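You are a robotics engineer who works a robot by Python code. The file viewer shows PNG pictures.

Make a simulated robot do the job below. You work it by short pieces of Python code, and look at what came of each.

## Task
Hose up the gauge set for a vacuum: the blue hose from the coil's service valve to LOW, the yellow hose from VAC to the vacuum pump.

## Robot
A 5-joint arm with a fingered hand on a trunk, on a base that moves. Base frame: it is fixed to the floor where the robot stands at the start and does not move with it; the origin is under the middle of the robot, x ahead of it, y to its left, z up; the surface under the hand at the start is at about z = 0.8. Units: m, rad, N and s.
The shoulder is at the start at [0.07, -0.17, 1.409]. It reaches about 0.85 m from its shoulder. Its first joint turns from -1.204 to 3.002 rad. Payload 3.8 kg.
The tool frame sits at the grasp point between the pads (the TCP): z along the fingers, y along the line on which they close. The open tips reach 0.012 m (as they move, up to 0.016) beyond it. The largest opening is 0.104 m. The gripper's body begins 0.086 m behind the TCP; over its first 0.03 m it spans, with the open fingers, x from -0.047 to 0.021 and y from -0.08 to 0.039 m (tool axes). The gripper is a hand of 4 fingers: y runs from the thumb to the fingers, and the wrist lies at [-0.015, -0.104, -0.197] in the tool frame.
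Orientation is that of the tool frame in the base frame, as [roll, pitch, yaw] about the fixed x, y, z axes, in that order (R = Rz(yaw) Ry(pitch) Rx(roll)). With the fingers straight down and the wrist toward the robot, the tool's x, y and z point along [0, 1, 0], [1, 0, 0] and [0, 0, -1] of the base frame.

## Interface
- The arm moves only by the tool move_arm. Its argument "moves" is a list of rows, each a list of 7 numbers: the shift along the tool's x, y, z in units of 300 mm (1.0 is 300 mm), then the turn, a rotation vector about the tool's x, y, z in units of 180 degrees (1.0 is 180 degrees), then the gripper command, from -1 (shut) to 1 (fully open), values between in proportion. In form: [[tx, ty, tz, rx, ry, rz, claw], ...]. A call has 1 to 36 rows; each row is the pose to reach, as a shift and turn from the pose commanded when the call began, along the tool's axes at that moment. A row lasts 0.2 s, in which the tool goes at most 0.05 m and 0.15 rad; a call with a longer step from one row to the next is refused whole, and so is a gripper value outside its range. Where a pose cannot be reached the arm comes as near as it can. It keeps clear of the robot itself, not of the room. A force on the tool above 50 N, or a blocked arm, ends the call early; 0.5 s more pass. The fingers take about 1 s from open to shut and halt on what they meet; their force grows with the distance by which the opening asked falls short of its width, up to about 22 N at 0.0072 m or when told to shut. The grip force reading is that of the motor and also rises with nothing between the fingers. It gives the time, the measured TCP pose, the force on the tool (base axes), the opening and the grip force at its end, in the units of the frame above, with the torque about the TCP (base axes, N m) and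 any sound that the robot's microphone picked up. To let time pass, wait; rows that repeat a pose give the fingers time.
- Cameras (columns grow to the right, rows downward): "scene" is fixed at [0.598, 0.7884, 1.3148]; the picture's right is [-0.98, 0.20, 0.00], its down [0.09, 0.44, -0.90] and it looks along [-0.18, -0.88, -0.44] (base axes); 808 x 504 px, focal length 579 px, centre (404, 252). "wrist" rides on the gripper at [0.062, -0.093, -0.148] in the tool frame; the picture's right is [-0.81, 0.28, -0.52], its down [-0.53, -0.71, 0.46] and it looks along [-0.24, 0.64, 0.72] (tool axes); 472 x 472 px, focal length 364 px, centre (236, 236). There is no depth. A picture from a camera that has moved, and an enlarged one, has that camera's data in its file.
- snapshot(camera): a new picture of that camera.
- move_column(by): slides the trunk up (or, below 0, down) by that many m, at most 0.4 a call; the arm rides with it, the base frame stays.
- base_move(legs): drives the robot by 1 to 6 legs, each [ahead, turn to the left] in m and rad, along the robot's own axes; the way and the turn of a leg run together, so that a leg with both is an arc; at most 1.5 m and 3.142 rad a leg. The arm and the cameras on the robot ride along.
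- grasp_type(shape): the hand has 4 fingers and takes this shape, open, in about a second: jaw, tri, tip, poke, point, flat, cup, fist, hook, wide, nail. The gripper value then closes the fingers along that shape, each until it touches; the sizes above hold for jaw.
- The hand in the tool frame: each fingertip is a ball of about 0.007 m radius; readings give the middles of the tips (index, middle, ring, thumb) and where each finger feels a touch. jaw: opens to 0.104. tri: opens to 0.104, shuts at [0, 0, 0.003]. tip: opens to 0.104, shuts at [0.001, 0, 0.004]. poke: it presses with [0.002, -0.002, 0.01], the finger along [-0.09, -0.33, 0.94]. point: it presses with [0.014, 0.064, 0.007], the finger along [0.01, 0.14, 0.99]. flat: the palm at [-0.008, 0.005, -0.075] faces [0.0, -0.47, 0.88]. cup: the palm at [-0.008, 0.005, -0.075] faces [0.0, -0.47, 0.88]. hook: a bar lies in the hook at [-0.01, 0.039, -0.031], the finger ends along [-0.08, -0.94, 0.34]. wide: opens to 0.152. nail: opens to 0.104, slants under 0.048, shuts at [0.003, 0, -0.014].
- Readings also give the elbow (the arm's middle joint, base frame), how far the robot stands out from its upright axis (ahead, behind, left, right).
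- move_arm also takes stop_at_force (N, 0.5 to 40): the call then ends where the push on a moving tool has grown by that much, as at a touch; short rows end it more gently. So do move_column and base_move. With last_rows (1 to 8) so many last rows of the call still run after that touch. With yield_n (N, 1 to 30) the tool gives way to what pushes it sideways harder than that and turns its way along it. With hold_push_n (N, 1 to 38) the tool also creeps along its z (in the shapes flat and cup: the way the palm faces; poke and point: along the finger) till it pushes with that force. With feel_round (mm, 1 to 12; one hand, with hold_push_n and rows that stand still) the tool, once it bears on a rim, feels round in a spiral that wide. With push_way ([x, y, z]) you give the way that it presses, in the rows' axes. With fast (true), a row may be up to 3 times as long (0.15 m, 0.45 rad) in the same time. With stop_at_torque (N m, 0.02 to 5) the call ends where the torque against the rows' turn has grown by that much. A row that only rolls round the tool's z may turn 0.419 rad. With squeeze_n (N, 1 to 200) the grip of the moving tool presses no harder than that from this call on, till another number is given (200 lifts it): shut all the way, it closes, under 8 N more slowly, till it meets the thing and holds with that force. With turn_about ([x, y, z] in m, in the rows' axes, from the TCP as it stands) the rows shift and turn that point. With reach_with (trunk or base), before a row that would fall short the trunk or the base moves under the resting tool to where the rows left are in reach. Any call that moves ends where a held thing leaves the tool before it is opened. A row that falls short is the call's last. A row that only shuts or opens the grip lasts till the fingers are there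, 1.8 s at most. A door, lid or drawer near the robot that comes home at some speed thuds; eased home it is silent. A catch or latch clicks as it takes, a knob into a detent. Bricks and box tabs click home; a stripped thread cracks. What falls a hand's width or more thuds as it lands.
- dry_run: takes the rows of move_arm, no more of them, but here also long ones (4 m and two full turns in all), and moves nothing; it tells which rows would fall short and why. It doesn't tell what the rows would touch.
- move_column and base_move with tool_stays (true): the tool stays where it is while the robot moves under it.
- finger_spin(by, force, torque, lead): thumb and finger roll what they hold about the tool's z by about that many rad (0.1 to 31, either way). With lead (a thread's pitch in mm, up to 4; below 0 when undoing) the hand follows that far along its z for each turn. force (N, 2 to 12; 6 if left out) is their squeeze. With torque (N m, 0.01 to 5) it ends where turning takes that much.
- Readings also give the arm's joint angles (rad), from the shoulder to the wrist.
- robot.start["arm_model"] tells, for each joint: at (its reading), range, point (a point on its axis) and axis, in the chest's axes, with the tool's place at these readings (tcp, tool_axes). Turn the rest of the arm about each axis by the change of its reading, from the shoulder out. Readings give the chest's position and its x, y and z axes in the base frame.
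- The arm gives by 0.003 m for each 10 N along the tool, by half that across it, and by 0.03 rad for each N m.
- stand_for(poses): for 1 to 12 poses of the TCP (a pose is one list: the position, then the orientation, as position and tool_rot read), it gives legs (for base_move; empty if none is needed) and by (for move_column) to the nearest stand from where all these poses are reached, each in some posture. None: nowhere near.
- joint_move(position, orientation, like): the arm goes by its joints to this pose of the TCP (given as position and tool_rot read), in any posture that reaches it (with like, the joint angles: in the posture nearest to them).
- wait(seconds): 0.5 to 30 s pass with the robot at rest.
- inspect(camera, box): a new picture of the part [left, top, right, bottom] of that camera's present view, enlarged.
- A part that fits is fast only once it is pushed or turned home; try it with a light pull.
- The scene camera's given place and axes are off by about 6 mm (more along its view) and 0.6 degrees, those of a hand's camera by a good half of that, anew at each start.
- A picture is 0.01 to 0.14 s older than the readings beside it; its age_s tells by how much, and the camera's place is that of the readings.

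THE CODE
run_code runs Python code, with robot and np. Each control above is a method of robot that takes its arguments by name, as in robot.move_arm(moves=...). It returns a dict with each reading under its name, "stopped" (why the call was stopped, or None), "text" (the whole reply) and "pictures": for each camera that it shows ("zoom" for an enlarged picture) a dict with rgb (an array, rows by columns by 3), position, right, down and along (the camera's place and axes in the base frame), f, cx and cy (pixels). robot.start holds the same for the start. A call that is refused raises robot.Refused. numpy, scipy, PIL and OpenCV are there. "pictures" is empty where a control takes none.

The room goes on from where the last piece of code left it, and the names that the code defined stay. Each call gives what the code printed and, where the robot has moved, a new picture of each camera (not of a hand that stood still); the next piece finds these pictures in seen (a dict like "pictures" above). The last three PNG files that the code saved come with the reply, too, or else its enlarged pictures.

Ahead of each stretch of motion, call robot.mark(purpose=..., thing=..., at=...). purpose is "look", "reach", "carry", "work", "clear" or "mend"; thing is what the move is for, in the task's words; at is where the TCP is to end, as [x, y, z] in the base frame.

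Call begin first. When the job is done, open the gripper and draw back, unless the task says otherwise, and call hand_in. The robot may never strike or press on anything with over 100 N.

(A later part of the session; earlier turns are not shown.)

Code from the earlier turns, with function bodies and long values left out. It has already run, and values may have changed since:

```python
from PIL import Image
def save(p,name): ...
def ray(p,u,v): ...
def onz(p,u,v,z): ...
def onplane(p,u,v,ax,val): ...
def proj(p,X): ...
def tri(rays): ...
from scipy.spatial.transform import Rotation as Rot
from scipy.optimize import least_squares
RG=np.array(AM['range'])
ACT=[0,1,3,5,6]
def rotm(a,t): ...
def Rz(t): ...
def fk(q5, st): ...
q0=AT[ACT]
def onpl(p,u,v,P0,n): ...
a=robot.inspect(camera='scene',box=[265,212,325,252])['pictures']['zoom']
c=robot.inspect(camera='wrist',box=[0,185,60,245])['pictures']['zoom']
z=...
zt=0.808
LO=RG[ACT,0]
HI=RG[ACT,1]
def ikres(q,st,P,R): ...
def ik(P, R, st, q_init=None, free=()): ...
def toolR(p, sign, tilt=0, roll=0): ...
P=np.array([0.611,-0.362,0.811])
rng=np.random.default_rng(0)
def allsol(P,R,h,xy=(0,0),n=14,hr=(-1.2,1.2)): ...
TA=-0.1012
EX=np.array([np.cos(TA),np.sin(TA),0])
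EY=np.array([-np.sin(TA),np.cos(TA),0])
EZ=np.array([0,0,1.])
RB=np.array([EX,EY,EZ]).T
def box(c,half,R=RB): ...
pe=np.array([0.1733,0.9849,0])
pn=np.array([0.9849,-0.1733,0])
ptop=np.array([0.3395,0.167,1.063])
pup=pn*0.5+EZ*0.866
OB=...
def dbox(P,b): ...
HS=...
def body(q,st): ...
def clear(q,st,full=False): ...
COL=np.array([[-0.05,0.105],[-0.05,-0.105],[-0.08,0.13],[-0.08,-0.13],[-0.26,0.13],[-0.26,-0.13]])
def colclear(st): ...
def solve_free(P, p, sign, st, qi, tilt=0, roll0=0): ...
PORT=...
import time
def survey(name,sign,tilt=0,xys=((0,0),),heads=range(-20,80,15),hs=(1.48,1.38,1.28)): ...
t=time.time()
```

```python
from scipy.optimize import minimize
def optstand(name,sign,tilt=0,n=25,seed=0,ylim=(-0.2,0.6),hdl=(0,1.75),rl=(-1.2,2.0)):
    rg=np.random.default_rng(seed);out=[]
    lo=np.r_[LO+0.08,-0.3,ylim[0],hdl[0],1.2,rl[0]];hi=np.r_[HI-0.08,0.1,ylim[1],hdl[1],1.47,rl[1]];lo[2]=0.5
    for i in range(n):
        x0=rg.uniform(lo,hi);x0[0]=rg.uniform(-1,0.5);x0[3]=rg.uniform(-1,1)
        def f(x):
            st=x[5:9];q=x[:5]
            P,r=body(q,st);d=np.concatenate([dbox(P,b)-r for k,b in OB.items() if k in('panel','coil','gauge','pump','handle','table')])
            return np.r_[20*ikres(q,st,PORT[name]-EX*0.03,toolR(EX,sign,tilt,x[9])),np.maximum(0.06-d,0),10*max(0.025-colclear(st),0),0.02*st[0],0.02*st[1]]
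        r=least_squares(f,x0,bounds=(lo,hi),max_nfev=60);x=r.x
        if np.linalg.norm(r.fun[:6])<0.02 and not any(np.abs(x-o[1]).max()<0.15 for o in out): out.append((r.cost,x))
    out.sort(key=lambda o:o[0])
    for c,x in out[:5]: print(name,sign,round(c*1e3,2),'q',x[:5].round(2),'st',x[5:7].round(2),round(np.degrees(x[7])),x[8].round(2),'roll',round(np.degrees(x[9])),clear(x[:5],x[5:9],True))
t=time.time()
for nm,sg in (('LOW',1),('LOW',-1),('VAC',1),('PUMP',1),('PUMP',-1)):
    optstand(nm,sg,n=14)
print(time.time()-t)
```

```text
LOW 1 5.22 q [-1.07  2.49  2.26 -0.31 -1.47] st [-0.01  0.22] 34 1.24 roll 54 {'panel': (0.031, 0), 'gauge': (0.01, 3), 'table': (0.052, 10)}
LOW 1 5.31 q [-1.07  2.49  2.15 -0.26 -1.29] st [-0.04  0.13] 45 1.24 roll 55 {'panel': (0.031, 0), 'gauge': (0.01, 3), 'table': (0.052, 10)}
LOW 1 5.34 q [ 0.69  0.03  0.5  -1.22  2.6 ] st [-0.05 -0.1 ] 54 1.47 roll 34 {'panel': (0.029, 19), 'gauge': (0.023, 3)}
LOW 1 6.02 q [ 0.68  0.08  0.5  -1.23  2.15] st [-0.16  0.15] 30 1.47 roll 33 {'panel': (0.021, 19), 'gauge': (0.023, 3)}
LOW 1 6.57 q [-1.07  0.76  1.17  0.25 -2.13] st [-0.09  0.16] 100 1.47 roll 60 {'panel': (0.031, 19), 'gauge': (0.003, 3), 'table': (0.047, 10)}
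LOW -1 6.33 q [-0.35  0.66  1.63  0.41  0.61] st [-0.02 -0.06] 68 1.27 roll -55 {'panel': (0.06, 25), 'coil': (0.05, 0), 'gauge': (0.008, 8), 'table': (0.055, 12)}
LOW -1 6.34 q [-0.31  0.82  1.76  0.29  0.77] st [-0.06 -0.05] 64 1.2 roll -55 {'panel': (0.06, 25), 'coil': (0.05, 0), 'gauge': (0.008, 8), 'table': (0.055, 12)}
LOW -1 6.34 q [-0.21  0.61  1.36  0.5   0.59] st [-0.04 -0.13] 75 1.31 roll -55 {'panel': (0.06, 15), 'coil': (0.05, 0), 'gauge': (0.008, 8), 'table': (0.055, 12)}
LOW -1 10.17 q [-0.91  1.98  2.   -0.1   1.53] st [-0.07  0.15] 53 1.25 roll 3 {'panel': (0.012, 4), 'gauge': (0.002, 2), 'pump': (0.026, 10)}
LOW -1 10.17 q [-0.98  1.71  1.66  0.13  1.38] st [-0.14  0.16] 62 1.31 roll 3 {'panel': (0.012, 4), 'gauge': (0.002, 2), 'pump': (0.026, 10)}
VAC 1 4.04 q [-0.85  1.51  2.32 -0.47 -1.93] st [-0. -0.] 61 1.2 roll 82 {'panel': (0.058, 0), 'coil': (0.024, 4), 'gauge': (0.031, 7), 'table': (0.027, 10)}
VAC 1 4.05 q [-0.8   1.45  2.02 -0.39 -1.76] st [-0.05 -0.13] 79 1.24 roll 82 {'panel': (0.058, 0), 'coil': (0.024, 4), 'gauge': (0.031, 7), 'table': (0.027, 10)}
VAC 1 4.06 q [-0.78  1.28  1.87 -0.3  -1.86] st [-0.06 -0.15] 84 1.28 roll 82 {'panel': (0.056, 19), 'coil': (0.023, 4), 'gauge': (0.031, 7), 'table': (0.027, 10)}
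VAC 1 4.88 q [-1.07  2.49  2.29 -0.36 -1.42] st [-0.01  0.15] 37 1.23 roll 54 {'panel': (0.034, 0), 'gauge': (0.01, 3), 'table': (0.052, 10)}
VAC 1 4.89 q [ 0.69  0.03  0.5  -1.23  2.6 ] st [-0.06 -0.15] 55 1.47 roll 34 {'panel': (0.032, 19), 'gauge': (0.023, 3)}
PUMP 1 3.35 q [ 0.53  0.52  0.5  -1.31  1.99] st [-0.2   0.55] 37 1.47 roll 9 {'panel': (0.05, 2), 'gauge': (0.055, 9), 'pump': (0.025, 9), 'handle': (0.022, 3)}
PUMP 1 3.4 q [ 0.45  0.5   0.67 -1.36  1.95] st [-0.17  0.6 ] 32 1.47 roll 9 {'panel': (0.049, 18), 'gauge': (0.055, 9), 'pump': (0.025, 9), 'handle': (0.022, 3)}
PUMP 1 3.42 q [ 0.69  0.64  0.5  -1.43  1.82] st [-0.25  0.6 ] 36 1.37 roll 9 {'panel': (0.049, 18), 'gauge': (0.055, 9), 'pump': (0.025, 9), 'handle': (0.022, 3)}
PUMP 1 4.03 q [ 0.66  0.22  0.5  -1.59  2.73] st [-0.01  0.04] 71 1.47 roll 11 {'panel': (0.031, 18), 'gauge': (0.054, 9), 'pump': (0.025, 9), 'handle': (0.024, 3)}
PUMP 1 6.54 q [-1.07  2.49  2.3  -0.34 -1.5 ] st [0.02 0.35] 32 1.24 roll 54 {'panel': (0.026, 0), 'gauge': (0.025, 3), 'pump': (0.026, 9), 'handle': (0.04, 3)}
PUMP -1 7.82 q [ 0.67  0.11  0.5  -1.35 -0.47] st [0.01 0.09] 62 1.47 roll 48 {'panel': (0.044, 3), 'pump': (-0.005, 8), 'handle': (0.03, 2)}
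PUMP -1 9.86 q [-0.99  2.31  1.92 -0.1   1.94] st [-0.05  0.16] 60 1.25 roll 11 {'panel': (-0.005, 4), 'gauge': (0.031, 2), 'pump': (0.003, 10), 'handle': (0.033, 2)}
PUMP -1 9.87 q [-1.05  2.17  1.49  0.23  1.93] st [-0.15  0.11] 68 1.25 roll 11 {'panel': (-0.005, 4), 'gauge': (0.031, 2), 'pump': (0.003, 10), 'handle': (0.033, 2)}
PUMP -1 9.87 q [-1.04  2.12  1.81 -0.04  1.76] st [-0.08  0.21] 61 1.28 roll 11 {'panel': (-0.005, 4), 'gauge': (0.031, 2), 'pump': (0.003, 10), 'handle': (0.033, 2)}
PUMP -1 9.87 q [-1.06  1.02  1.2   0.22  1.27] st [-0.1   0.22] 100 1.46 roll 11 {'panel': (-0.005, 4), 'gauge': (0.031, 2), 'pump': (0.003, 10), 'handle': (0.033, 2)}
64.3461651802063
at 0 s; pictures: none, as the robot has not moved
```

```python
robot.mark(purpose='reach',thing='blue hose',at=[0.611,-0.368,0.811])
last=robot.grasp_type(shape='tri')
print(last['text'])
P=np.array([0.611,-0.368,0.811])
for tilt in (-5,0,5):
 for roll in (0,-6,-10):
  for h in (1.27,1.22,1.17):
    R=toolR([-0.14,-1,0],-1,np.radians(tilt),np.radians(roll))
    q,s,e=ik(P,R,(0,0,0.3,h),np.array([-1,2,1.5,-0.2,2.4]),free=(2,))
    print(tilt,roll,h,q.round(2),np.degrees(s[2]).round(1),round(e,4),clear(q,s,True))
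```

```text
t: 0.9
position: [0.4915, -0.5706, 1.0851]
tool_rot: [3.141, 0.001, 1.571]
force: [0.2, -0.5, 0.8]
moment: [0.02, -0.01, 0.01]
gripper_width: 0.102
gripper_force: 0.0
shape: tri
fingertips: [[0.008, 0.0573, 0.0034], [-0.0091, 0.0594, 0.0042], [-0.0251, -0.007, -0.0503], [0.0008, -0.0587, 0.0018]]
joint angles: [-0.925, 1.972, 0.0, 1.269, 0.0, 0.302, 1.972]
elbow: [0.1936, -0.4811, 1.4663]
trunk travel left (down, up): [-0.861, 0.079]
robot x, y, heading: [-0.0009, 0.0009, -0.001]
stands out: [0.567, 0.272, 0.309, 0.638]
chest position: [-0.0006, -0.0008, 1.4091]
chest axes: [[1.0, 0.0, 0.0], [0.0, 1.0, 0.0003], [0.0, -0.0003, 1.0]]
-5 0 1.27 [-0.99  1.52  1.36 -0.14  2.15] 32.6 0.0 {'wall': (0.016, 10), 'table': (0.039, 10)}
-5 0 1.22 [-1.03  1.83  1.48 -0.17  2.32] 22.8 0.0 {'wall': (0.016, 10), 'table': (0.039, 10)}
-5 0 1.17 [-1.03  2.13  1.54 -0.15  2.49] 13.0 0.0 {'wall': (0.016, 10), 'table': (0.039, 10)}
-5 -6 1.27 [-0.83  1.38  1.41 -0.23  1.94] 30.7 0.0 {'wall': (0.02, 10), 'table': (0.037, 12)}
-5 -6 1.22 [-0.89  1.64  1.54 -0.28  2.11] 23.9 0.0 {'wall': (0.02, 10), 'table': (0.037, 12)}
-5 -6 1.17 [-0.92  1.93  1.62 -0.28  2.3 ] 16.1 0.0 {'wall': (0.02, 10), 'table': (0.037, 12)}
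-5 -10 1.27 [-0.71  1.29  1.43 -0.27  1.77] 28.8 0.0 {'wall': (0.023, 10), 'table': (0.034, 12)}
-5 -10 1.22 [-0.78  1.52  1.57 -0.33  1.95] 23.8 0.0 {'wall': (0.023, 10), 'table': (0.034, 12)}
-5 -10 1.17 [-0.83  1.78  1.66 -0.35  2.15] 17.6 0.0 {'wall': (0.023, 10), 'table': (0.034, 12)}
0 0 1.27 [-1.06  1.59  1.41 -0.24  2.19] 32.8 0.0 {'wall': (0.016, 10), 'table': (0.041, 12)}
0 0 1.22 [-1.12  1.98  1.52 -0.26  2.41] 20.5 0.0 {'wall': (0.016, 10), 'table': (0.041, 12)}
0 0 1.17 [-1.12  2.36  1.54 -0.21  2.6 ] 8.1 0.0 {'wall': (0.016, 10), 'table': (0.041, 12)}
0 -6 1.27 [-0.88  1.42  1.46 -0.34  1.95] 31.6 0.0 {'wall': (0.02, 10), 'table': (0.037, 12)}
0 -6 1.22 [-0.96  1.73  1.58 -0.38  2.17] 23.8 0.0 {'wall': (0.02, 10), 'table': (0.037, 12)}
0 -6 1.17 [-1.01  2.09  1.65 -0.37  2.39] 13.9 0.0 {'wall': (0.02, 10), 'table': (0.037, 12)}
0 -10 1.27 [-0.73  1.31  1.48 -0.39  1.76] 29.6 0.0 {'wall': (0.024, 10), 'table': (0.034, 12)}
0 -10 1.22 [-0.83  1.57  1.61 -0.44  1.98] 24.4 0.0 {'wall': (0.024, 10), 'table': (0.034, 12)}
0 -10 1.17 [-0.91  1.89  1.7  -0.46  2.21] 17.0 0.0 {'wall': (0.024, 10), 'table': (0.034, 12)}
5 0 1.27 [-1.15  1.69  1.45 -0.34  2.27] 32.6 0.0001 {'wall': (0.016, 10), 'table': (0.041, 12)}
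5 0 1.22 [-1.15  2.05  1.54 -0.34  2.41] 19.4 0.0106 {'wall': (0.017, 10), 'table': (0.039, 12)}
5 0 1.17 [-1.15  2.5   1.54 -0.25  2.64] 4.2 0.0113 {'wall': (0.018, 10), 'table': (0.042, 12)}
5 -6 1.27 [-0.94  1.47  1.5  -0.45  1.98] 32.8 0.0 {'wall': (0.02, 10), 'table': (0.037, 12)}
5 -6 1.22 [-1.06  1.87  1.61 -0.48  2.27] 22.9 0.0 {'wall': (0.02, 10), 'table': (0.037, 12)}
5 -6 1.17 [-1.13  2.41  1.63 -0.43  2.59] 7.2 0.0 {'wall': (0.02, 10), 'table': (0.037, 12)}
5 -10 1.27 [-0.76  1.32  1.52 -0.5   1.75] 30.8 0.0 {'wall': (0.024, 10), 'table': (0.034, 12)}
5 -10 1.22 [-0.9   1.64  1.65 -0.55  2.03] 25.1 0.0 {'wall': (0.024, 10), 'table': (0.034, 12)}
5 -10 1.17 [-1.02  2.09  1.71 -0.55  2.35] 14.6 0.0 {'wall': (0.024, 10), 'table': (0.034, 12)}
at 1 s; pictures: scene, wrist
```

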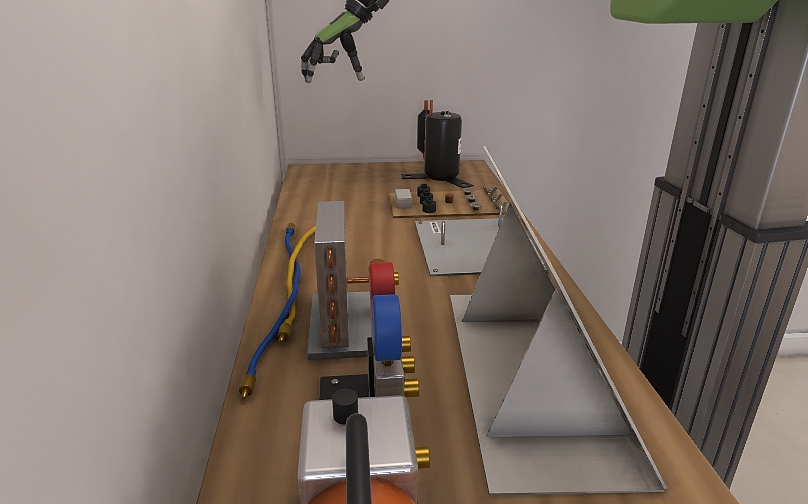

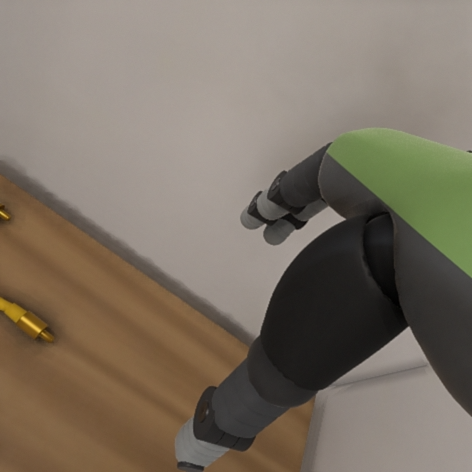

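```python
from scipy.spatial.transform import Slerp
def pose(r=None):
    r=r or last; return np.array(r['position']),Rot.from_euler('xyz',r['tool_rot']).as_matrix()
def stand(r=None):
    r=r or last; c=r['chest position'];ax=r['chest axes'][0]; return np.array([c[0],c[1],np.arctan2(ax[1],ax[0]),c[2]])
def qnow(r=None):
    r=r or last; return np.array(r['joint angles'])[ACT]
def gv(w): return float(np.clip(2*w/0.104-1,-1,1))
def rows_from(poses,g,base=None):
    p0,r0=base or pose(); out=[]
    g=np.broadcast_to(g,len(poses))
    for (P,R),gg in zip(poses,g):
        out.append([float(v) for v in np.r_[r0.T@(P-p0)/0.3,Rot.from_matrix(r0.T@R).as_rotvec()/np.pi,gg]])
    return out
def ikw(P,R,st,qi,freeaxis=None,wr=0.05):
    def f(q):
        p,r,_=fk(q,st);w=Rot.from_matrix(r@R.T).as_rotvec()
        if freeaxis is not None:
            w=6*(w-(w@freeaxis)*freeaxis)+0.02*(w@freeaxis)*freeaxis
        return np.r_[p-P,wr*w,1e-4*(q-qi)]
    r=least_squares(f,np.clip(qi,LO+0.021,HI-0.021),bounds=(LO+0.02,HI-0.02));return r.x
def ease(n,a=0.3):
    t=(np.arange(n)+0.5)/n;v=np.minimum(1,np.minimum(t,1-t)/a+0.15);s=np.cumsum(v);return s/s[-1]
def qpath(qs,st,step=0.04,rstep=0.12,a=0.3):
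    # smooth joint path through qs (first = now), resampled in rows
    from scipy.interpolate import PchipInterpolator
    qs=np.array(qs);d=np.r_[0,np.cumsum(np.linalg.norm(np.diff(qs,axis=0),axis=1)+1e-6)]
    f=PchipInterpolator(d,qs);u=np.linspace(0,d[-1],200);F=[fk(q,st) for q in f(u)]
    c=np.r_[0,np.cumsum([max(np.linalg.norm(F[i+1][0]-F[i][0])/step,Rot.from_matrix(F[i+1][1]@F[i][1].T).magnitude()/rstep) for i in range(199)])]
    n=max(2,int(np.ceil(c[-1])))
    while np.diff(np.r_[0,ease(n,a)]).max()*c[-1]>1.0: n+=1
    return f(np.interp(ease(n,a)*c[-1],c,u))
def report(Q,st):
    m={}
    for q in Q:
        for k,v in clear(q,st,True).items():
            if k not in m or v<m[k]: m[k]=v
    print(len(Q),'rows; end',fk(Q[-1],st)[0],Q[-1].round(2),m)
def q2poses(Q,st):
    # FK poses, corrected for the present model offset
    pm,rm=pose();pf,rf,_=fk(qnow(),stand())
    return [(fk(q,st)[0]+(pm-pf),fk(q,st)[1]) for q in Q]
def show(r):
    print({k:r.get(k) for k in ('t','stopped','position','tool_rot','force','moment','gripper_width','gripper_force','joint angles','chest position','robot x, y, heading')});
    ex=[l for l in r['text'].split('\n') if not any(l.startswith(k) for k in ('t:','position','tool_rot','force:','moment','gripper_','shape','joint angles','elbow','trunk travel','robot x','stands','chest'))]
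    print(*ex,sep='\n')
st=stand();stG=np.array([st[0],st[1],np.radians(20),1.205])
RG1=toolR([-0.14,-1,0],-1,0,np.radians(-5))
qh=ikw(np.array([0.575,-0.385,0.885]),RG1,stG,np.array([-1,1.9,1.6,-0.4,2.25]))
print(qh,fk(qh,stG)[:2],Rot.from_matrix(fk(qh,stG)[1]@RG1.T).as_rotvec())
Q=qpath([qnow(),qh],st);report(Q,st)
for hd in np.linspace(0,20,5): print(clear(qh,(st[0],st[1],np.radians(hd),st[3]),True))
print(clear(qh,stG,True))
rows=rows_from(q2poses(Q,st),np.linspace(0.7,gv(0.042),len(Q)))
print(robot.dry_run(moves=rows)['text'])
```

```text
[-0.6637  1.5401  2.0047 -1.2155  1.7348] (array([ 0.5777, -0.382 ,  0.8808]), array([[ 0.3837,  0.8797,  0.281 ],
       [ 0.8791, -0.2548, -0.4028],
       [-0.2827,  0.4016, -0.8711]])) [-0.3669 -0.2527 -0.2186]
10 rows; end [ 0.4125 -0.5568  1.0849] [-0.66  1.54  2.   -1.22  1.73] {}
{}
{}
{}
{}
{}
{}
every row is in reach
fingertips at the last pose, as now bent (base frame): [[0.462, -0.584, 1.103], [0.451, -0.597, 1.107], [0.385, -0.546, 1.132], [0.37, -0.526, 1.059]]
at 1 s; pictures: scene, wrist
```

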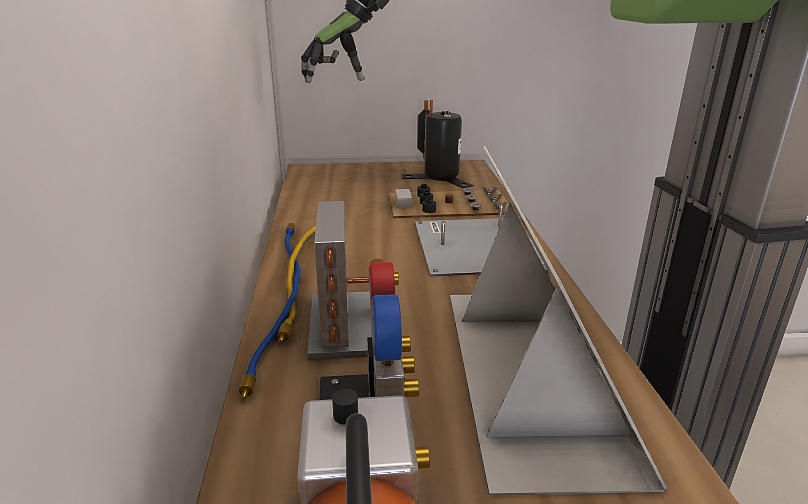

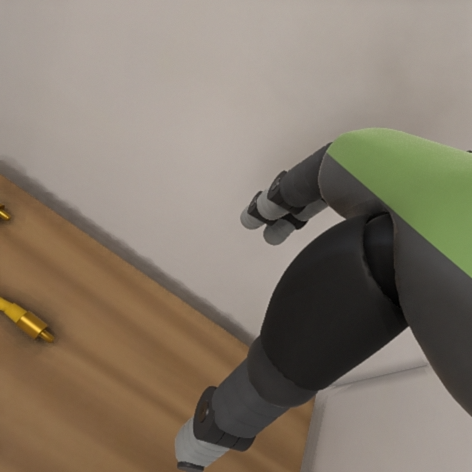

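```python
qh=ikw(np.array([0.593,-0.372,0.811]),RG1,stG,np.array([-1,1.9,1.6,-0.4,2.25]))
print(qh,fk(qh,stG)[0],Rot.from_matrix(fk(qh,stG)[1]@RG1.T).as_rotvec())
Q=qpath([qnow(),qh],st);report(Q,st)
rows=rows_from(q2poses(Q,st),np.linspace(0.6,gv(0.04),len(Q)))
d=robot.dry_run(moves=rows)['text'];print(d)
assert 'every row is in reach' in d
robot.mark(purpose='reach',thing='blue hose',at=[0.611,-0.368,0.811])
last=robot.move_arm(moves=rows);show(last);pA=last['pictures']
last=robot.base_move(legs=[[0,float(np.radians(20))]]);show(last)
```

```text
[-0.9215  1.7553  1.6637 -0.4256  2.1273] [ 0.5935 -0.3719  0.8102] [-0.0015 -0.0392  0.0056]
6 rows; end [ 0.4307 -0.5527  1.0143] [-0.92  1.76  1.66 -0.43  2.13] {}
every row is in reach
fingertips at the last pose, as now bent (base frame): [[0.487, -0.572, 1.018], [0.48, -0.588, 1.017], [0.408, -0.568, 1.062], [0.38, -0.525, 1.004]]
{'t': 2.7, 'stopped': None, 'position': [0.432, -0.5545, 1.015], 'tool_rot': [3.016, -0.007, 1.089], 'force': [0.1, 0.6, -0.2], 'moment': [0.0, -0.02, -0.02], 'gripper_width': 0.039, 'gripper_force': 0.0, 'joint angles': [-0.922, 1.756, 0.0, 1.656, 0.0, -0.414, 2.129], 'chest position': [-0.0001, -0.0006, 1.4091], 'robot x, y, heading': [-0.0009, 0.0009, -0.001]}
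fingertips: [[0.0074, 0.0252, 0.0047], [-0.009, 0.0264, 0.0041], [-0.025, -0.0072, -0.0558], [0.0011, -0.0249, 0.0032]]
joints allow a turn about the tool's z of: [0.0, -0.175]
{'t': 4.4, 'stopped': None, 'position': [0.5979, -0.3681, 1.0145], 'tool_rot': [3.017, -0.008, 1.448], 'force': [-1.0, -0.3, 0.3], 'moment': [0.03, 0.04, 0.03], 'gripper_width': 0.041, 'gripper_force': 0.1, 'joint angles': [-0.92, 1.754, 0.0, 1.656, 0.0, -0.414, 2.128], 'chest position': [-0.0005, -0.0017, 1.4087], 'robot x, y, heading': [0.001, -0.0003, 0.361]}
fingertips: [[0.0079, 0.0266, 0.0039], [-0.0089, 0.0271, 0.0034], [-0.0252, -0.0073, -0.0556], [0.0001, -0.027, 0.0033]]
at 4 s; pictures: scene, wrist
```

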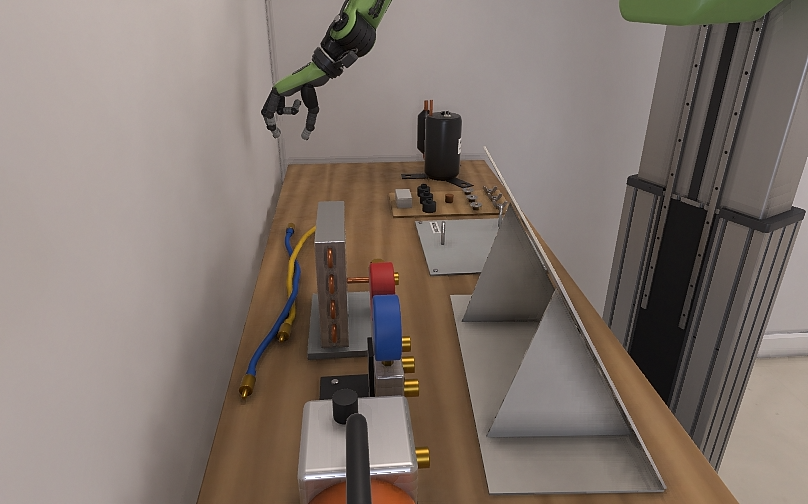

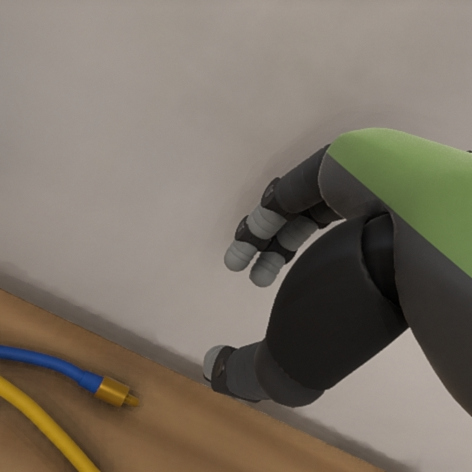

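```python
LOG=[]
def snap(tag,boxes=()):
    d=dict(tag=tag,r=last,w=robot.snapshot(camera='wrist')['pictures']['wrist'],s=robot.snapshot(camera='scene')['pictures']['scene'],z=[])
    for i,(cam,b) in enumerate(boxes):
        z=robot.inspect(camera=cam,box=[int(v) for v in b])['pictures']['zoom'];d['z'].append(z);save(z,f'z{i+1}.png')
    LOG.append(d);return d
def around(cam,X,h,pic=None):
    p=pic or robot.snapshot(camera=cam)['pictures'][cam];u,v=proj(p,X);H,Wd=p['rgb'].shape[:2]
    hw=h*Wd/H;u=np.clip(u,hw,Wd-hw);v=np.clip(v,h,H-h)
    return (cam,[u-hw,v-h,u+hw,v+h])
LOG.append(dict(tag='A',w=pA['wrist'],s=pA['scene']))
L1=snap('hoverG1a',[('wrist',[70,350,150,430]),('scene',[250,0,410,150])])
robot.mark(purpose='reach',thing='blue hose',at=[0.611,-0.368,0.811])
last=robot.move_column(by=-0.155);show(last)
L2=snap('hoverG1b')
z=robot.inspect(camera='wrist',box=[110,230,290,410])['pictures']['zoom'];save(z,'z3.png');L2['z'].append(z)
```

```text
Traceback (most recent call last):
  File "code14", line 12, in <module>
    LOG.append(dict(tag='A',w=pA['wrist'],s=pA['scene']))
                              ~~^^^^^^^^^
KeyError: 'wrist'
at 4 s; pictures: none, as the robot has not moved
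```

```python
L1=snap('hoverG1a',[('wrist',[70,350,150,430]),('scene',[250,0,410,150])])
robot.mark(purpose='reach',thing='blue hose',at=[0.611,-0.368,0.811])
last=robot.move_column(by=-0.155);show(last)
L2=snap('hoverG1b')
z=robot.inspect(camera='wrist',box=[110,230,290,410])['pictures']['zoom'];save(z,'z3.png');L2['z'].append(z)
```

```text
{'t': 6.7, 'stopped': None, 'position': [0.5994, -0.368, 0.8589], 'tool_rot': [3.017, -0.008, 1.448], 'force': [0.3, -0.7, -0.2], 'moment': [0.0, -0.01, 0.02], 'gripper_width': 0.041, 'gripper_force': 0.0, 'joint angles': [-0.922, 1.758, 0.0, 1.653, 0.0, -0.41, 2.131], 'chest position': [-0.0002, -0.0002, 1.2537], 'robot x, y, heading': [0.001, -0.0002, 0.361]}
fingertips: [[0.0079, 0.0266, 0.0039], [-0.0089, 0.0271, 0.0034], [-0.0252, -0.0073, -0.0556], [0.0001, -0.027, 0.0033]]
at 7 s; pictures: scene, wrist, z1.png, z2.png, z3.png
```

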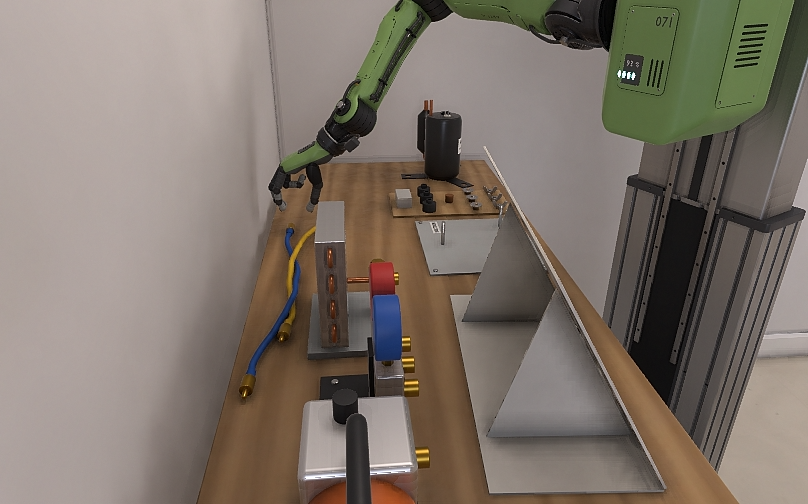

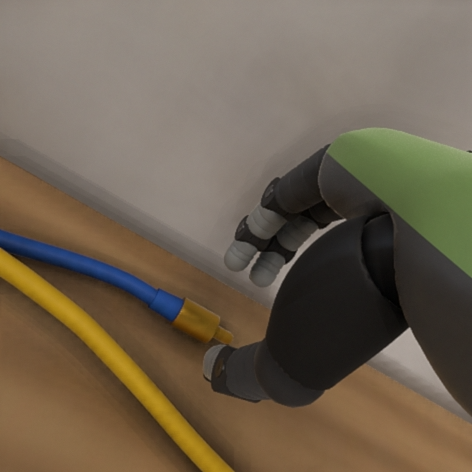

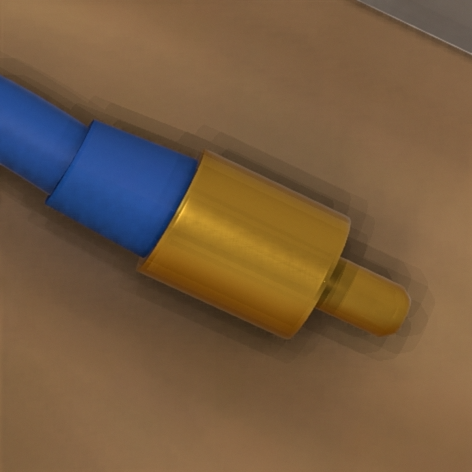

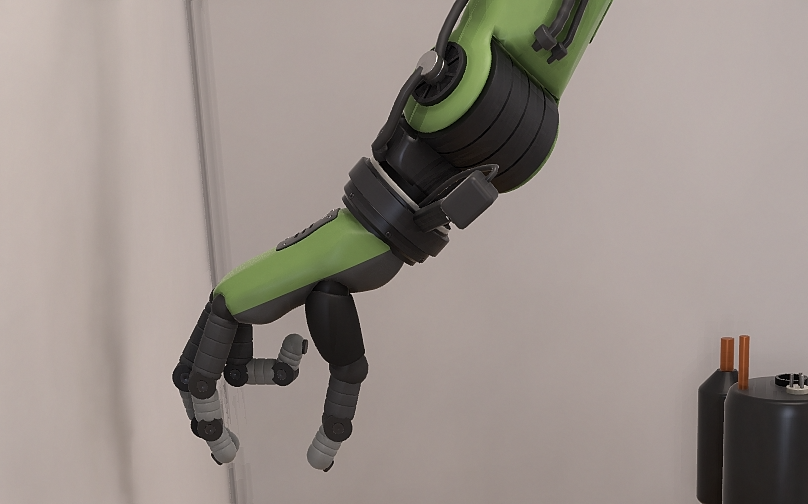

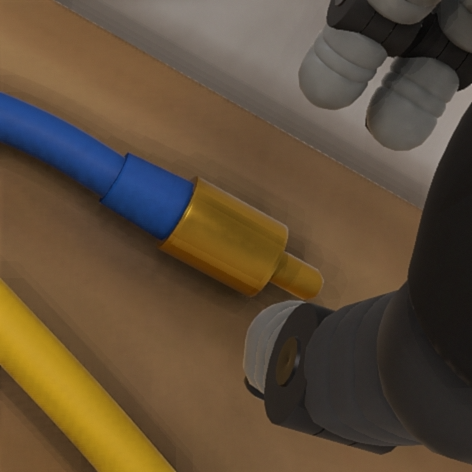

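```python
from PIL import ImageDraw
za=L1['z'][0];zb=L2['z'][0]
fa=dict(rear=((205+138)/2,(152+268)/2),front=((351+290)/2,(217+340)/2),tip=(402,314),sl=((93+47)/2,(121+203)/2))
fb=dict(rear=((198+161)/2,(177+247)/2),front=((289+253)/2,(228+297)/2),tip=(317,286),sl=((128+101)/2,(153+201)/2))
for k in fa: print(k,tri([ray(za,*fa[k]),ray(zb,*fb[k])]),onz(zb,*fb[k],0.809))
def tips(r):
    p,R=pose(r);return p+np.array(r['fingertips'])@R.T
def overlay(pic,pts,name,rad=None,col='red'):
    im=Image.fromarray(pic['rgb'].astype(np.uint8));d=ImageDraw.Draw(im)
    for X in pts:
        u,v=proj(pic,X);d.line([u-4,v,u+4,v],fill=col);d.line([u,v-4,u,v+4],fill=col)
        if rad:
            rr=rad*pic['f']/((X-pic['position'])@pic['along']);d.ellipse([u-rr,v-rr,u+rr,v+rr],outline=col)
    im.save(name)
overlay(zb,tips(last),'z1.png',0.007)
zs=robot.inspect(camera='scene',box=[250,160,350,240])['pictures']['zoom'];overlay(zs,list(tips(last))+[np.array([0.61,-0.37,0.809])],'z2.png',0.007)
zs2=robot.inspect(camera='scene',box=[250,0,650,240])['pictures']['zoom']
im=Image.fromarray(zs2['rgb'].astype(np.uint8));d=ImageDraw.Draw(im)
for X,r in zip(*body(qnow(),stand())):
    u,v=proj(zs2,X);rr=r*zs2['f']/((X-zs2['position'])@zs2['along']);d.ellipse([u-rr,v-rr,u+rr,v+rr],outline='red')
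im.save('z3.png')
```

```text
rear (array([ 0.6069, -0.3538,  0.8194]), [0.00033573324701422673, 0.0003357332470142812]) [ 0.6137 -0.3571  0.809 ]
front (array([ 0.6042, -0.3777,  0.8193]), [0.00023066325454354904, 0.0002306632545436583]) [ 0.6108 -0.3825  0.809 ]
tip (array([ 0.6036, -0.3911,  0.8183]), [0.0006120032114747629, 0.0006120032114747624]) [ 0.6097 -0.3958  0.809 ]
sl (array([ 0.6092, -0.338 ,  0.8185]), [0.00047811507844007517, 0.00047811507844010764]) [ 0.6155 -0.3399  0.809 ]
at 7 s; pictures: z1.png, z2.png, z3.png
```

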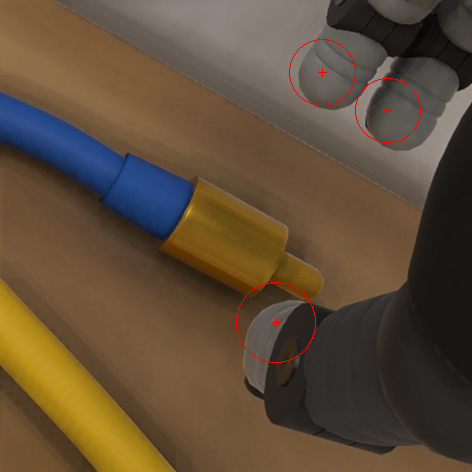

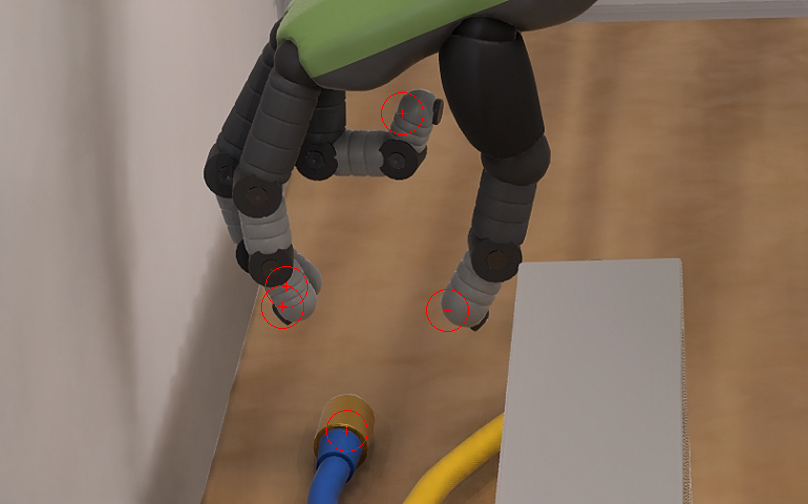

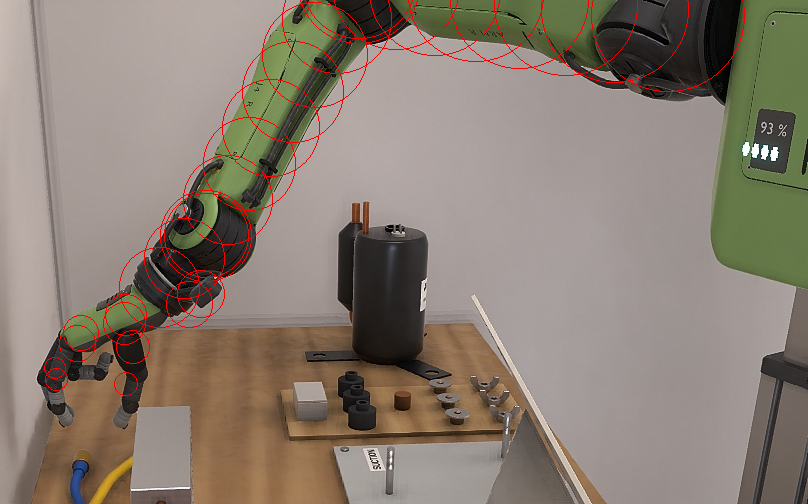

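```python
st=stand()
RG1=toolR([-0.11,-1,0],-1,0,np.radians(-5))
Pg=np.array([0.6115,-0.3685,0.813])
q,s,e=ik(Pg,RG1,st,qnow(),free=(3,));print(q,s,e)
Q=qpath([qnow(),q],st,step=0.008);report(Q,st)
rows=rows_from(q2poses(Q,st),gv(0.032))
last=robot.move_arm(moves=rows,stop_at_force=6);show(last)
if not last['stopped']:
    last=robot.move_column(by=float(0.818-last['position'][2]),stop_at_force=4);show(last)
L3=snap('G1c',[('wrist',[160,230,310,380]),('scene',[250,180,340,250])])
overlay(L3['z'][0],tips(last),'z1.png',0.007)
```

```text
[-0.988   1.8617  1.5905 -0.3387  2.2342] [-0.0002 -0.0002  0.3565  1.2046] 4.4994871341724485e-12
2 rows; end [ 0.6115 -0.3685  0.8621] [-0.99  1.86  1.59 -0.34  2.23] {'wall': (0.018, 10)}
{'t': 7.8, 'stopped': None, 'position': [0.6106, -0.3696, 0.862], 'tool_rot': [3.052, -0.002, 1.46], 'force': [-0.4, 0.1, 0.4], 'moment': [-0.04, 0.02, 0.0], 'gripper_width': 0.0319, 'gripper_force': 0.1, 'joint angles': [-0.981, 1.854, 0.0, 1.592, 0.0, -0.34, 2.227], 'chest position': [-0.0001, 0.0007, 1.2529], 'robot x, y, heading': [0.001, -0.0002, 0.361]}
fingertips: [[0.0091, 0.0239, 0.0041], [-0.0087, 0.0229, 0.0038], [-0.0252, -0.0073, -0.0556], [0.0005, -0.0234, 0.0016]]
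joints allow a turn about the tool's z of: [0.0, 0.0]
{'t': 11.0, 'stopped': None, 'position': [0.6119, -0.3694, 0.8172], 'tool_rot': [3.052, 0.0, 1.458], 'force': [-0.7, 0.4, 0.1], 'moment': [-0.01, -0.03, 0.0], 'gripper_width': 0.0309, 'gripper_force': 0.1, 'joint angles': [-0.984, 1.857, 0.0, 1.592, 0.0, -0.342, 2.232], 'chest position': [-0.0005, -0.0005, 1.2084], 'robot x, y, heading': [0.001, -0.0002, 0.361]}
fingertips: [[0.0091, 0.0239, 0.0041], [-0.0087, 0.0229, 0.0038], [-0.0252, -0.0073, -0.0556], [0.0004, -0.0242, 0.0021]]
at 11 s; pictures: scene, wrist, z2.png, z1.png
```

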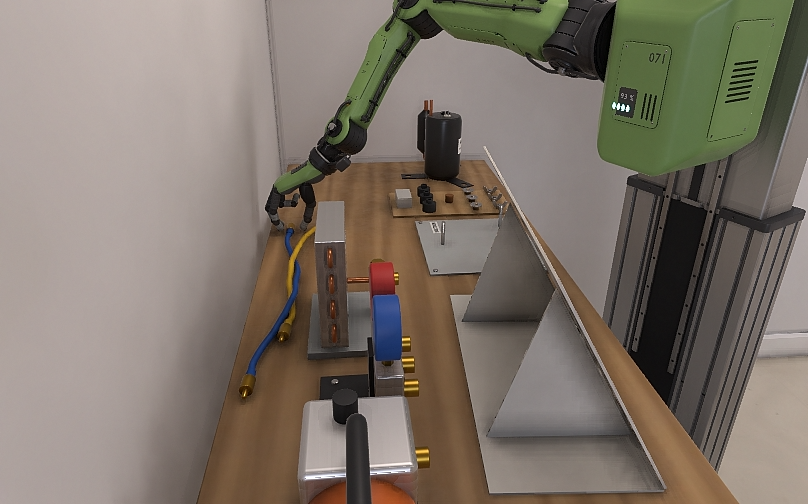

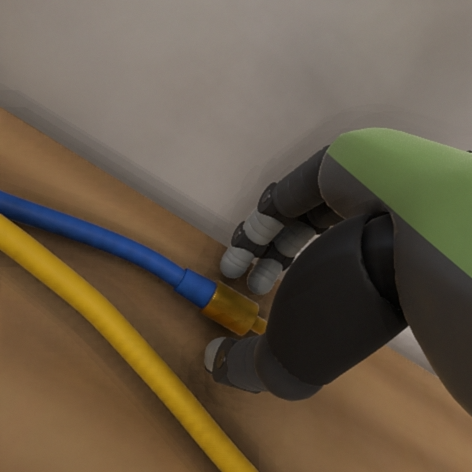

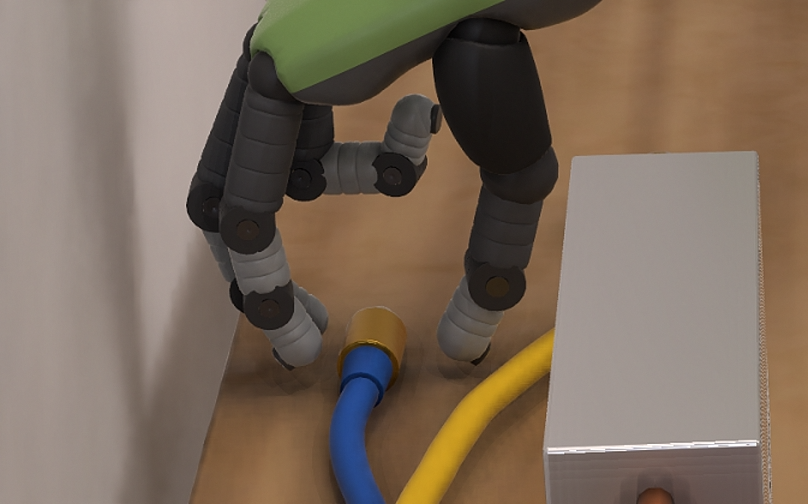

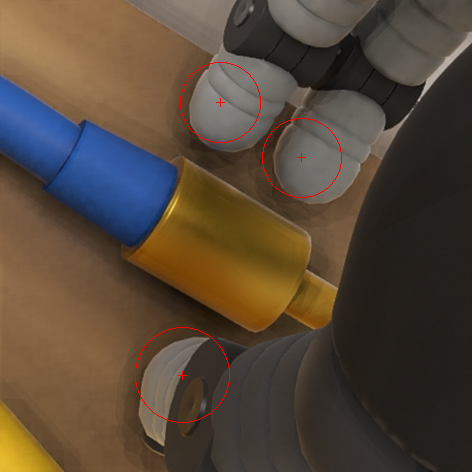

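```python
# bundle adjustment: obs=(cam,pic,u,v,name or fixed point,sigma in native px)
OBS=[]
def ob(cam,pic,uv,what,sig=0.7): OBS.append((cam,{k:v for k,v in pic.items() if k!='rgb'},np.array(uv,float),what,sig))
CAL={'w':np.zeros(6),'s':np.zeros(6)}
def corr(cam,pic,c=None):
    c=CAL[cam] if c is None else c
    M=np.array([pic['right'],pic['down'],pic['along']]).T
    M=Rot.from_matrix(M).as_matrix()
    M2=M@Rot.from_rotvec(c[3:]).as_matrix();p=dict(pic);p['position']=np.array(pic['position'])+M@c[:3]
    p['right'],p['down'],p['along']=M2.T;return p
F0={'w':363.5,'s':579.3};PTS={}
def bundle(verbose=True):
    names=sorted({o[3] for o in OBS if isinstance(o[3],str)})
    X0=[]
    for n in names:
        X0.append(PTS[n] if n in PTS else tri([ray(corr(o[0],o[1]),*o[2]) for o in OBS if isinstance(o[3],str) and o[3]==n])[0])
    def f(x):
        C={'w':x[:6],'s':x[6:12]};X=dict(zip(names,x[12:].reshape(-1,3)));r=[]
        for cam,pic,uv,w,sg in OBS:
            P=X[w] if isinstance(w,str) else w
            r+=list((proj(corr(cam,pic,C[cam]),P)-uv)*F0[cam]/pic['f']/sg)
        r+=list(x[:3]/0.0025)+list(x[3:6]/0.005)+list(x[6:9]/np.array([0.005,0.005,0.008]))+list(x[9:12]/0.008)
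        return np.array(r)
    r=least_squares(f,np.r_[CAL['w'],CAL['s'],np.ravel(X0)],loss='soft_l1',f_scale=2,x_scale=0.003)
    CAL['w']=r.x[:6];CAL['s']=r.x[6:12];cov=np.linalg.inv(r.jac.T@r.jac);sd=np.sqrt(np.diag(cov))
    for i,n in enumerate(names):
        PTS[n]=r.x[12+3*i:15+3*i]
        if verbose: print(n,PTS[n],(sd[12+3*i:15+3*i]*1e3).round(1))
    print('cal',CAL,'rms',np.sqrt(np.mean(r.fun**2)).round(2));return r
zc=L3['z'][0]
fc=dict(rear=((183+122)/2,(157+253)/2),front=((311+259)/2,(238+333)/2),sl=((85+44)/2,(121+189)/2))
for k in fa: ob('w',za,fa[k],'b1'+k);ob('w',zb,fb[k],'b1'+k)
for k in fc: ob('w',zc,fc[k],'b1'+k)
ob('w',c,(82,268),'b1tip');ob('s',a,(341,242),'b1rear');ob('s',a,(355,183),'b1front')
T=tips(L2['r']);ob('w',zb,(331,77),T[0],2);ob('w',zb,(399,118),T[1],2);ob('s',zs,(296,303),T[0],1);ob('s',zs,(462,306),T[3],1)
T=tips(L3['r']);ob('w',zc,(230,112),T[0],2);ob('w',zc,(315,164),T[1],2);ob('s',L3['z'][1],(298,345),T[0],1);ob('s',L3['z'][1],(461,337),T[3],1)
r=bundle()
p,R=pose()
for k in fa: print(k,R.T@(PTS['b1'+k]-p))
```

```text
b1front [ 0.6128 -0.3801  0.8104] [1.3 1.1 1.7]
b1rear [ 0.6161 -0.3552  0.8098] [1.3 1.  1.6]
b1sl [ 0.618  -0.3391  0.8095] [1.8 1.1 2.5]
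b1tip [ 0.6124 -0.3935  0.8086] [1.5 1.2 2. ]
cal {'w': array([-0.0029,  0.0013,  0.0065,  0.0106,  0.0061,  0.0039]), 's': array([-0.001 ,  0.0002,  0.0005,  0.0002, -0.0025, -0.0005])} rms 0.69
rear [0.0146 0.0019 0.0076]
front [-0.0105  0.0014  0.007 ]
tip [-0.0239  0.0024  0.0089]
sl [0.0308 0.002  0.0079]
at 11 s; pictures: none, as the robot has not moved
```

```python
d=np.array([0.0015,0.001,0.004])/0.3
rows=[[*d,0,0,0,gv(0.028)],[*d,0,0,0,-1],[*d,0,0,0,-1]]
rows=[[float(v) for v in r] for r in rows]
last=robot.move_arm(moves=rows);show(last)
L4=snap('G1d',[('wrist',[160,230,310,380]),('scene',[250,180,340,250])])
overlay(corr('w',L4['z'][0]),tips(last),'z1.png',0.007)
```

```text
{'t': 11.7, 'stopped': None, 'position': [0.6123, -0.3689, 0.8173], 'tool_rot': [3.053, -0.001, 1.457], 'force': [-0.4, -0.5, -0.2], 'moment': [0.01, 0.0, 0.01], 'gripper_width': 0.0274, 'gripper_force': 0.0, 'joint angles': [-0.988, 1.862, 0.0, 1.592, 0.0, -0.342, 2.238], 'chest position': [-0.0003, -0.0005, 1.2086], 'robot x, y, heading': [0.001, -0.0002, 0.361]}
fingertips: [[0.0098, 0.0209, 0.0037], [-0.0097, 0.0212, 0.0045], [-0.0252, -0.0073, -0.0556], [0.0003, -0.0208, 0.0028]]
out of reach, approached as far as the arm can: row 1 (row 1: the arm can't take that pose from this posture; short by 0.003 m and 0.0 rad)
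joints allow a turn about the tool's z of: [0.0, 0.0]
at 12 s; pictures: scene, wrist, z2.png, z1.png
```

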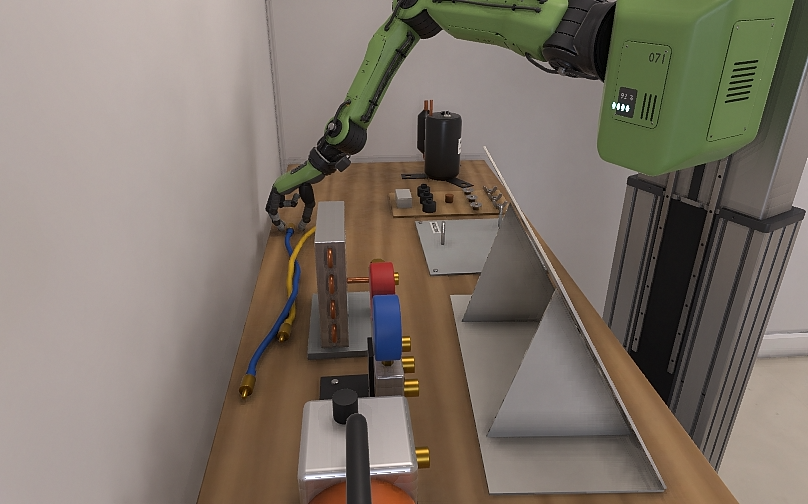

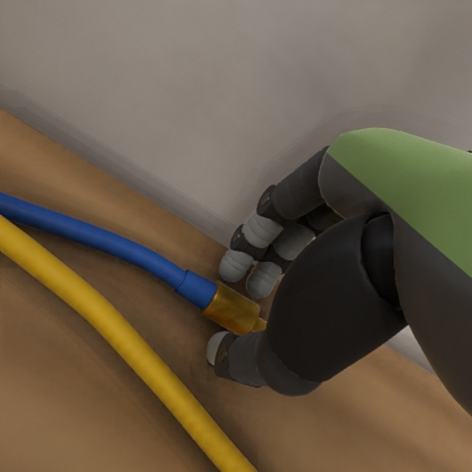

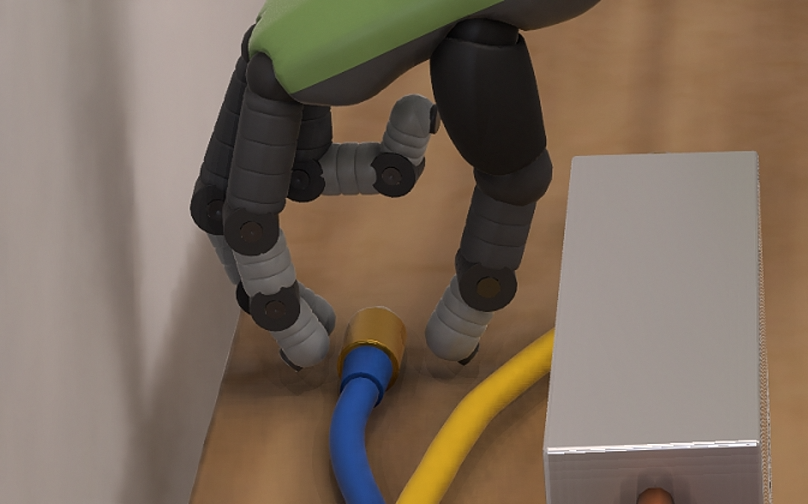

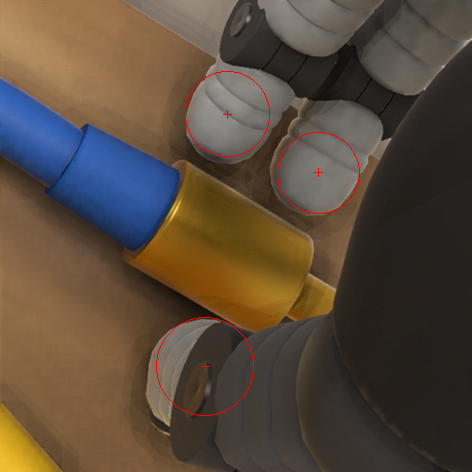

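```python
last=robot.move_column(by=-0.004,stop_at_force=4);show(last)
p,R=pose();nc=(PTS['b1rear']+PTS['b1front'])/2;print(R.T@(nc-p))
dx=float(np.clip((R.T@(nc-p))[0],-0.0015,0.0015))/0.3
last=robot.move_arm(moves=[[dx,0,0,0,0,0,-1],[dx,0,0,0,0,0,-1]]);show(last)
L4=snap('G1d',[('wrist',[160,230,310,380]),('scene',[250,180,340,250])])
overlay(corr('w',L4['z'][0]),tips(last),'z1.png',0.007)
```

```text
{'t': 12.9, 'stopped': 'the force on the tool changed by as much as was asked; the commanded pose is now the measured one', 'position': [0.6128, -0.3689, 0.8152], 'tool_rot': [3.053, -0.003, 1.459], 'force': [0.1, 0.2, 2.9], 'moment': [0.01, 0.1, 0.01], 'gripper_width': 0.0275, 'gripper_force': 0.1, 'joint angles': [-0.986, 1.861, 0.0, 1.59, 0.0, -0.339, 2.236], 'chest position': [-0.0013, 0.0003, 1.2047], 'robot x, y, heading': [0.001, -0.0002, 0.361]}
fingertips: [[0.0098, 0.0209, 0.0037], [-0.0097, 0.0212, 0.0045], [-0.0252, -0.0073, -0.0556], [0.0002, -0.0217, 0.0025]]
touch: [-, -, -, [0.0039, -0.0247, 0.012]]
stopped: the force on the tool changed by as much as was asked; the commanded pose is now the measured one
[0.0014 0.001  0.0052]
{'t': 13.8, 'stopped': None, 'position': [0.6129, -0.3678, 0.814], 'tool_rot': [3.051, -0.002, 1.456], 'force': [-1.4, -1.0, 5.9], 'moment': [0.05, 0.13, 0.0], 'gripper_width': 0.0069, 'gripper_force': 15.3, 'joint angles': [-0.988, 1.866, 0.0, 1.59, 0.0, -0.342, 2.241], 'chest position': [-0.0016, 0.0004, 1.2047], 'robot x, y, heading': [0.001, -0.0002, 0.361]}
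fingertips: [[0.0091, 0.0119, 0.0048], [-0.0076, 0.0107, 0.0056], [-0.0252, -0.0073, -0.0556], [0.0002, -0.0182, 0.0048]]
touch: [[0.0096, 0.0059, 0.0044], [-0.0082, 0.0052, 0.005], -, [0.0019, -0.0184, 0.0108]]
joints allow a turn about the tool's z of: [0.0, 0.0]
at 14 s; pictures: scene, wrist, z2.png, z1.png
```

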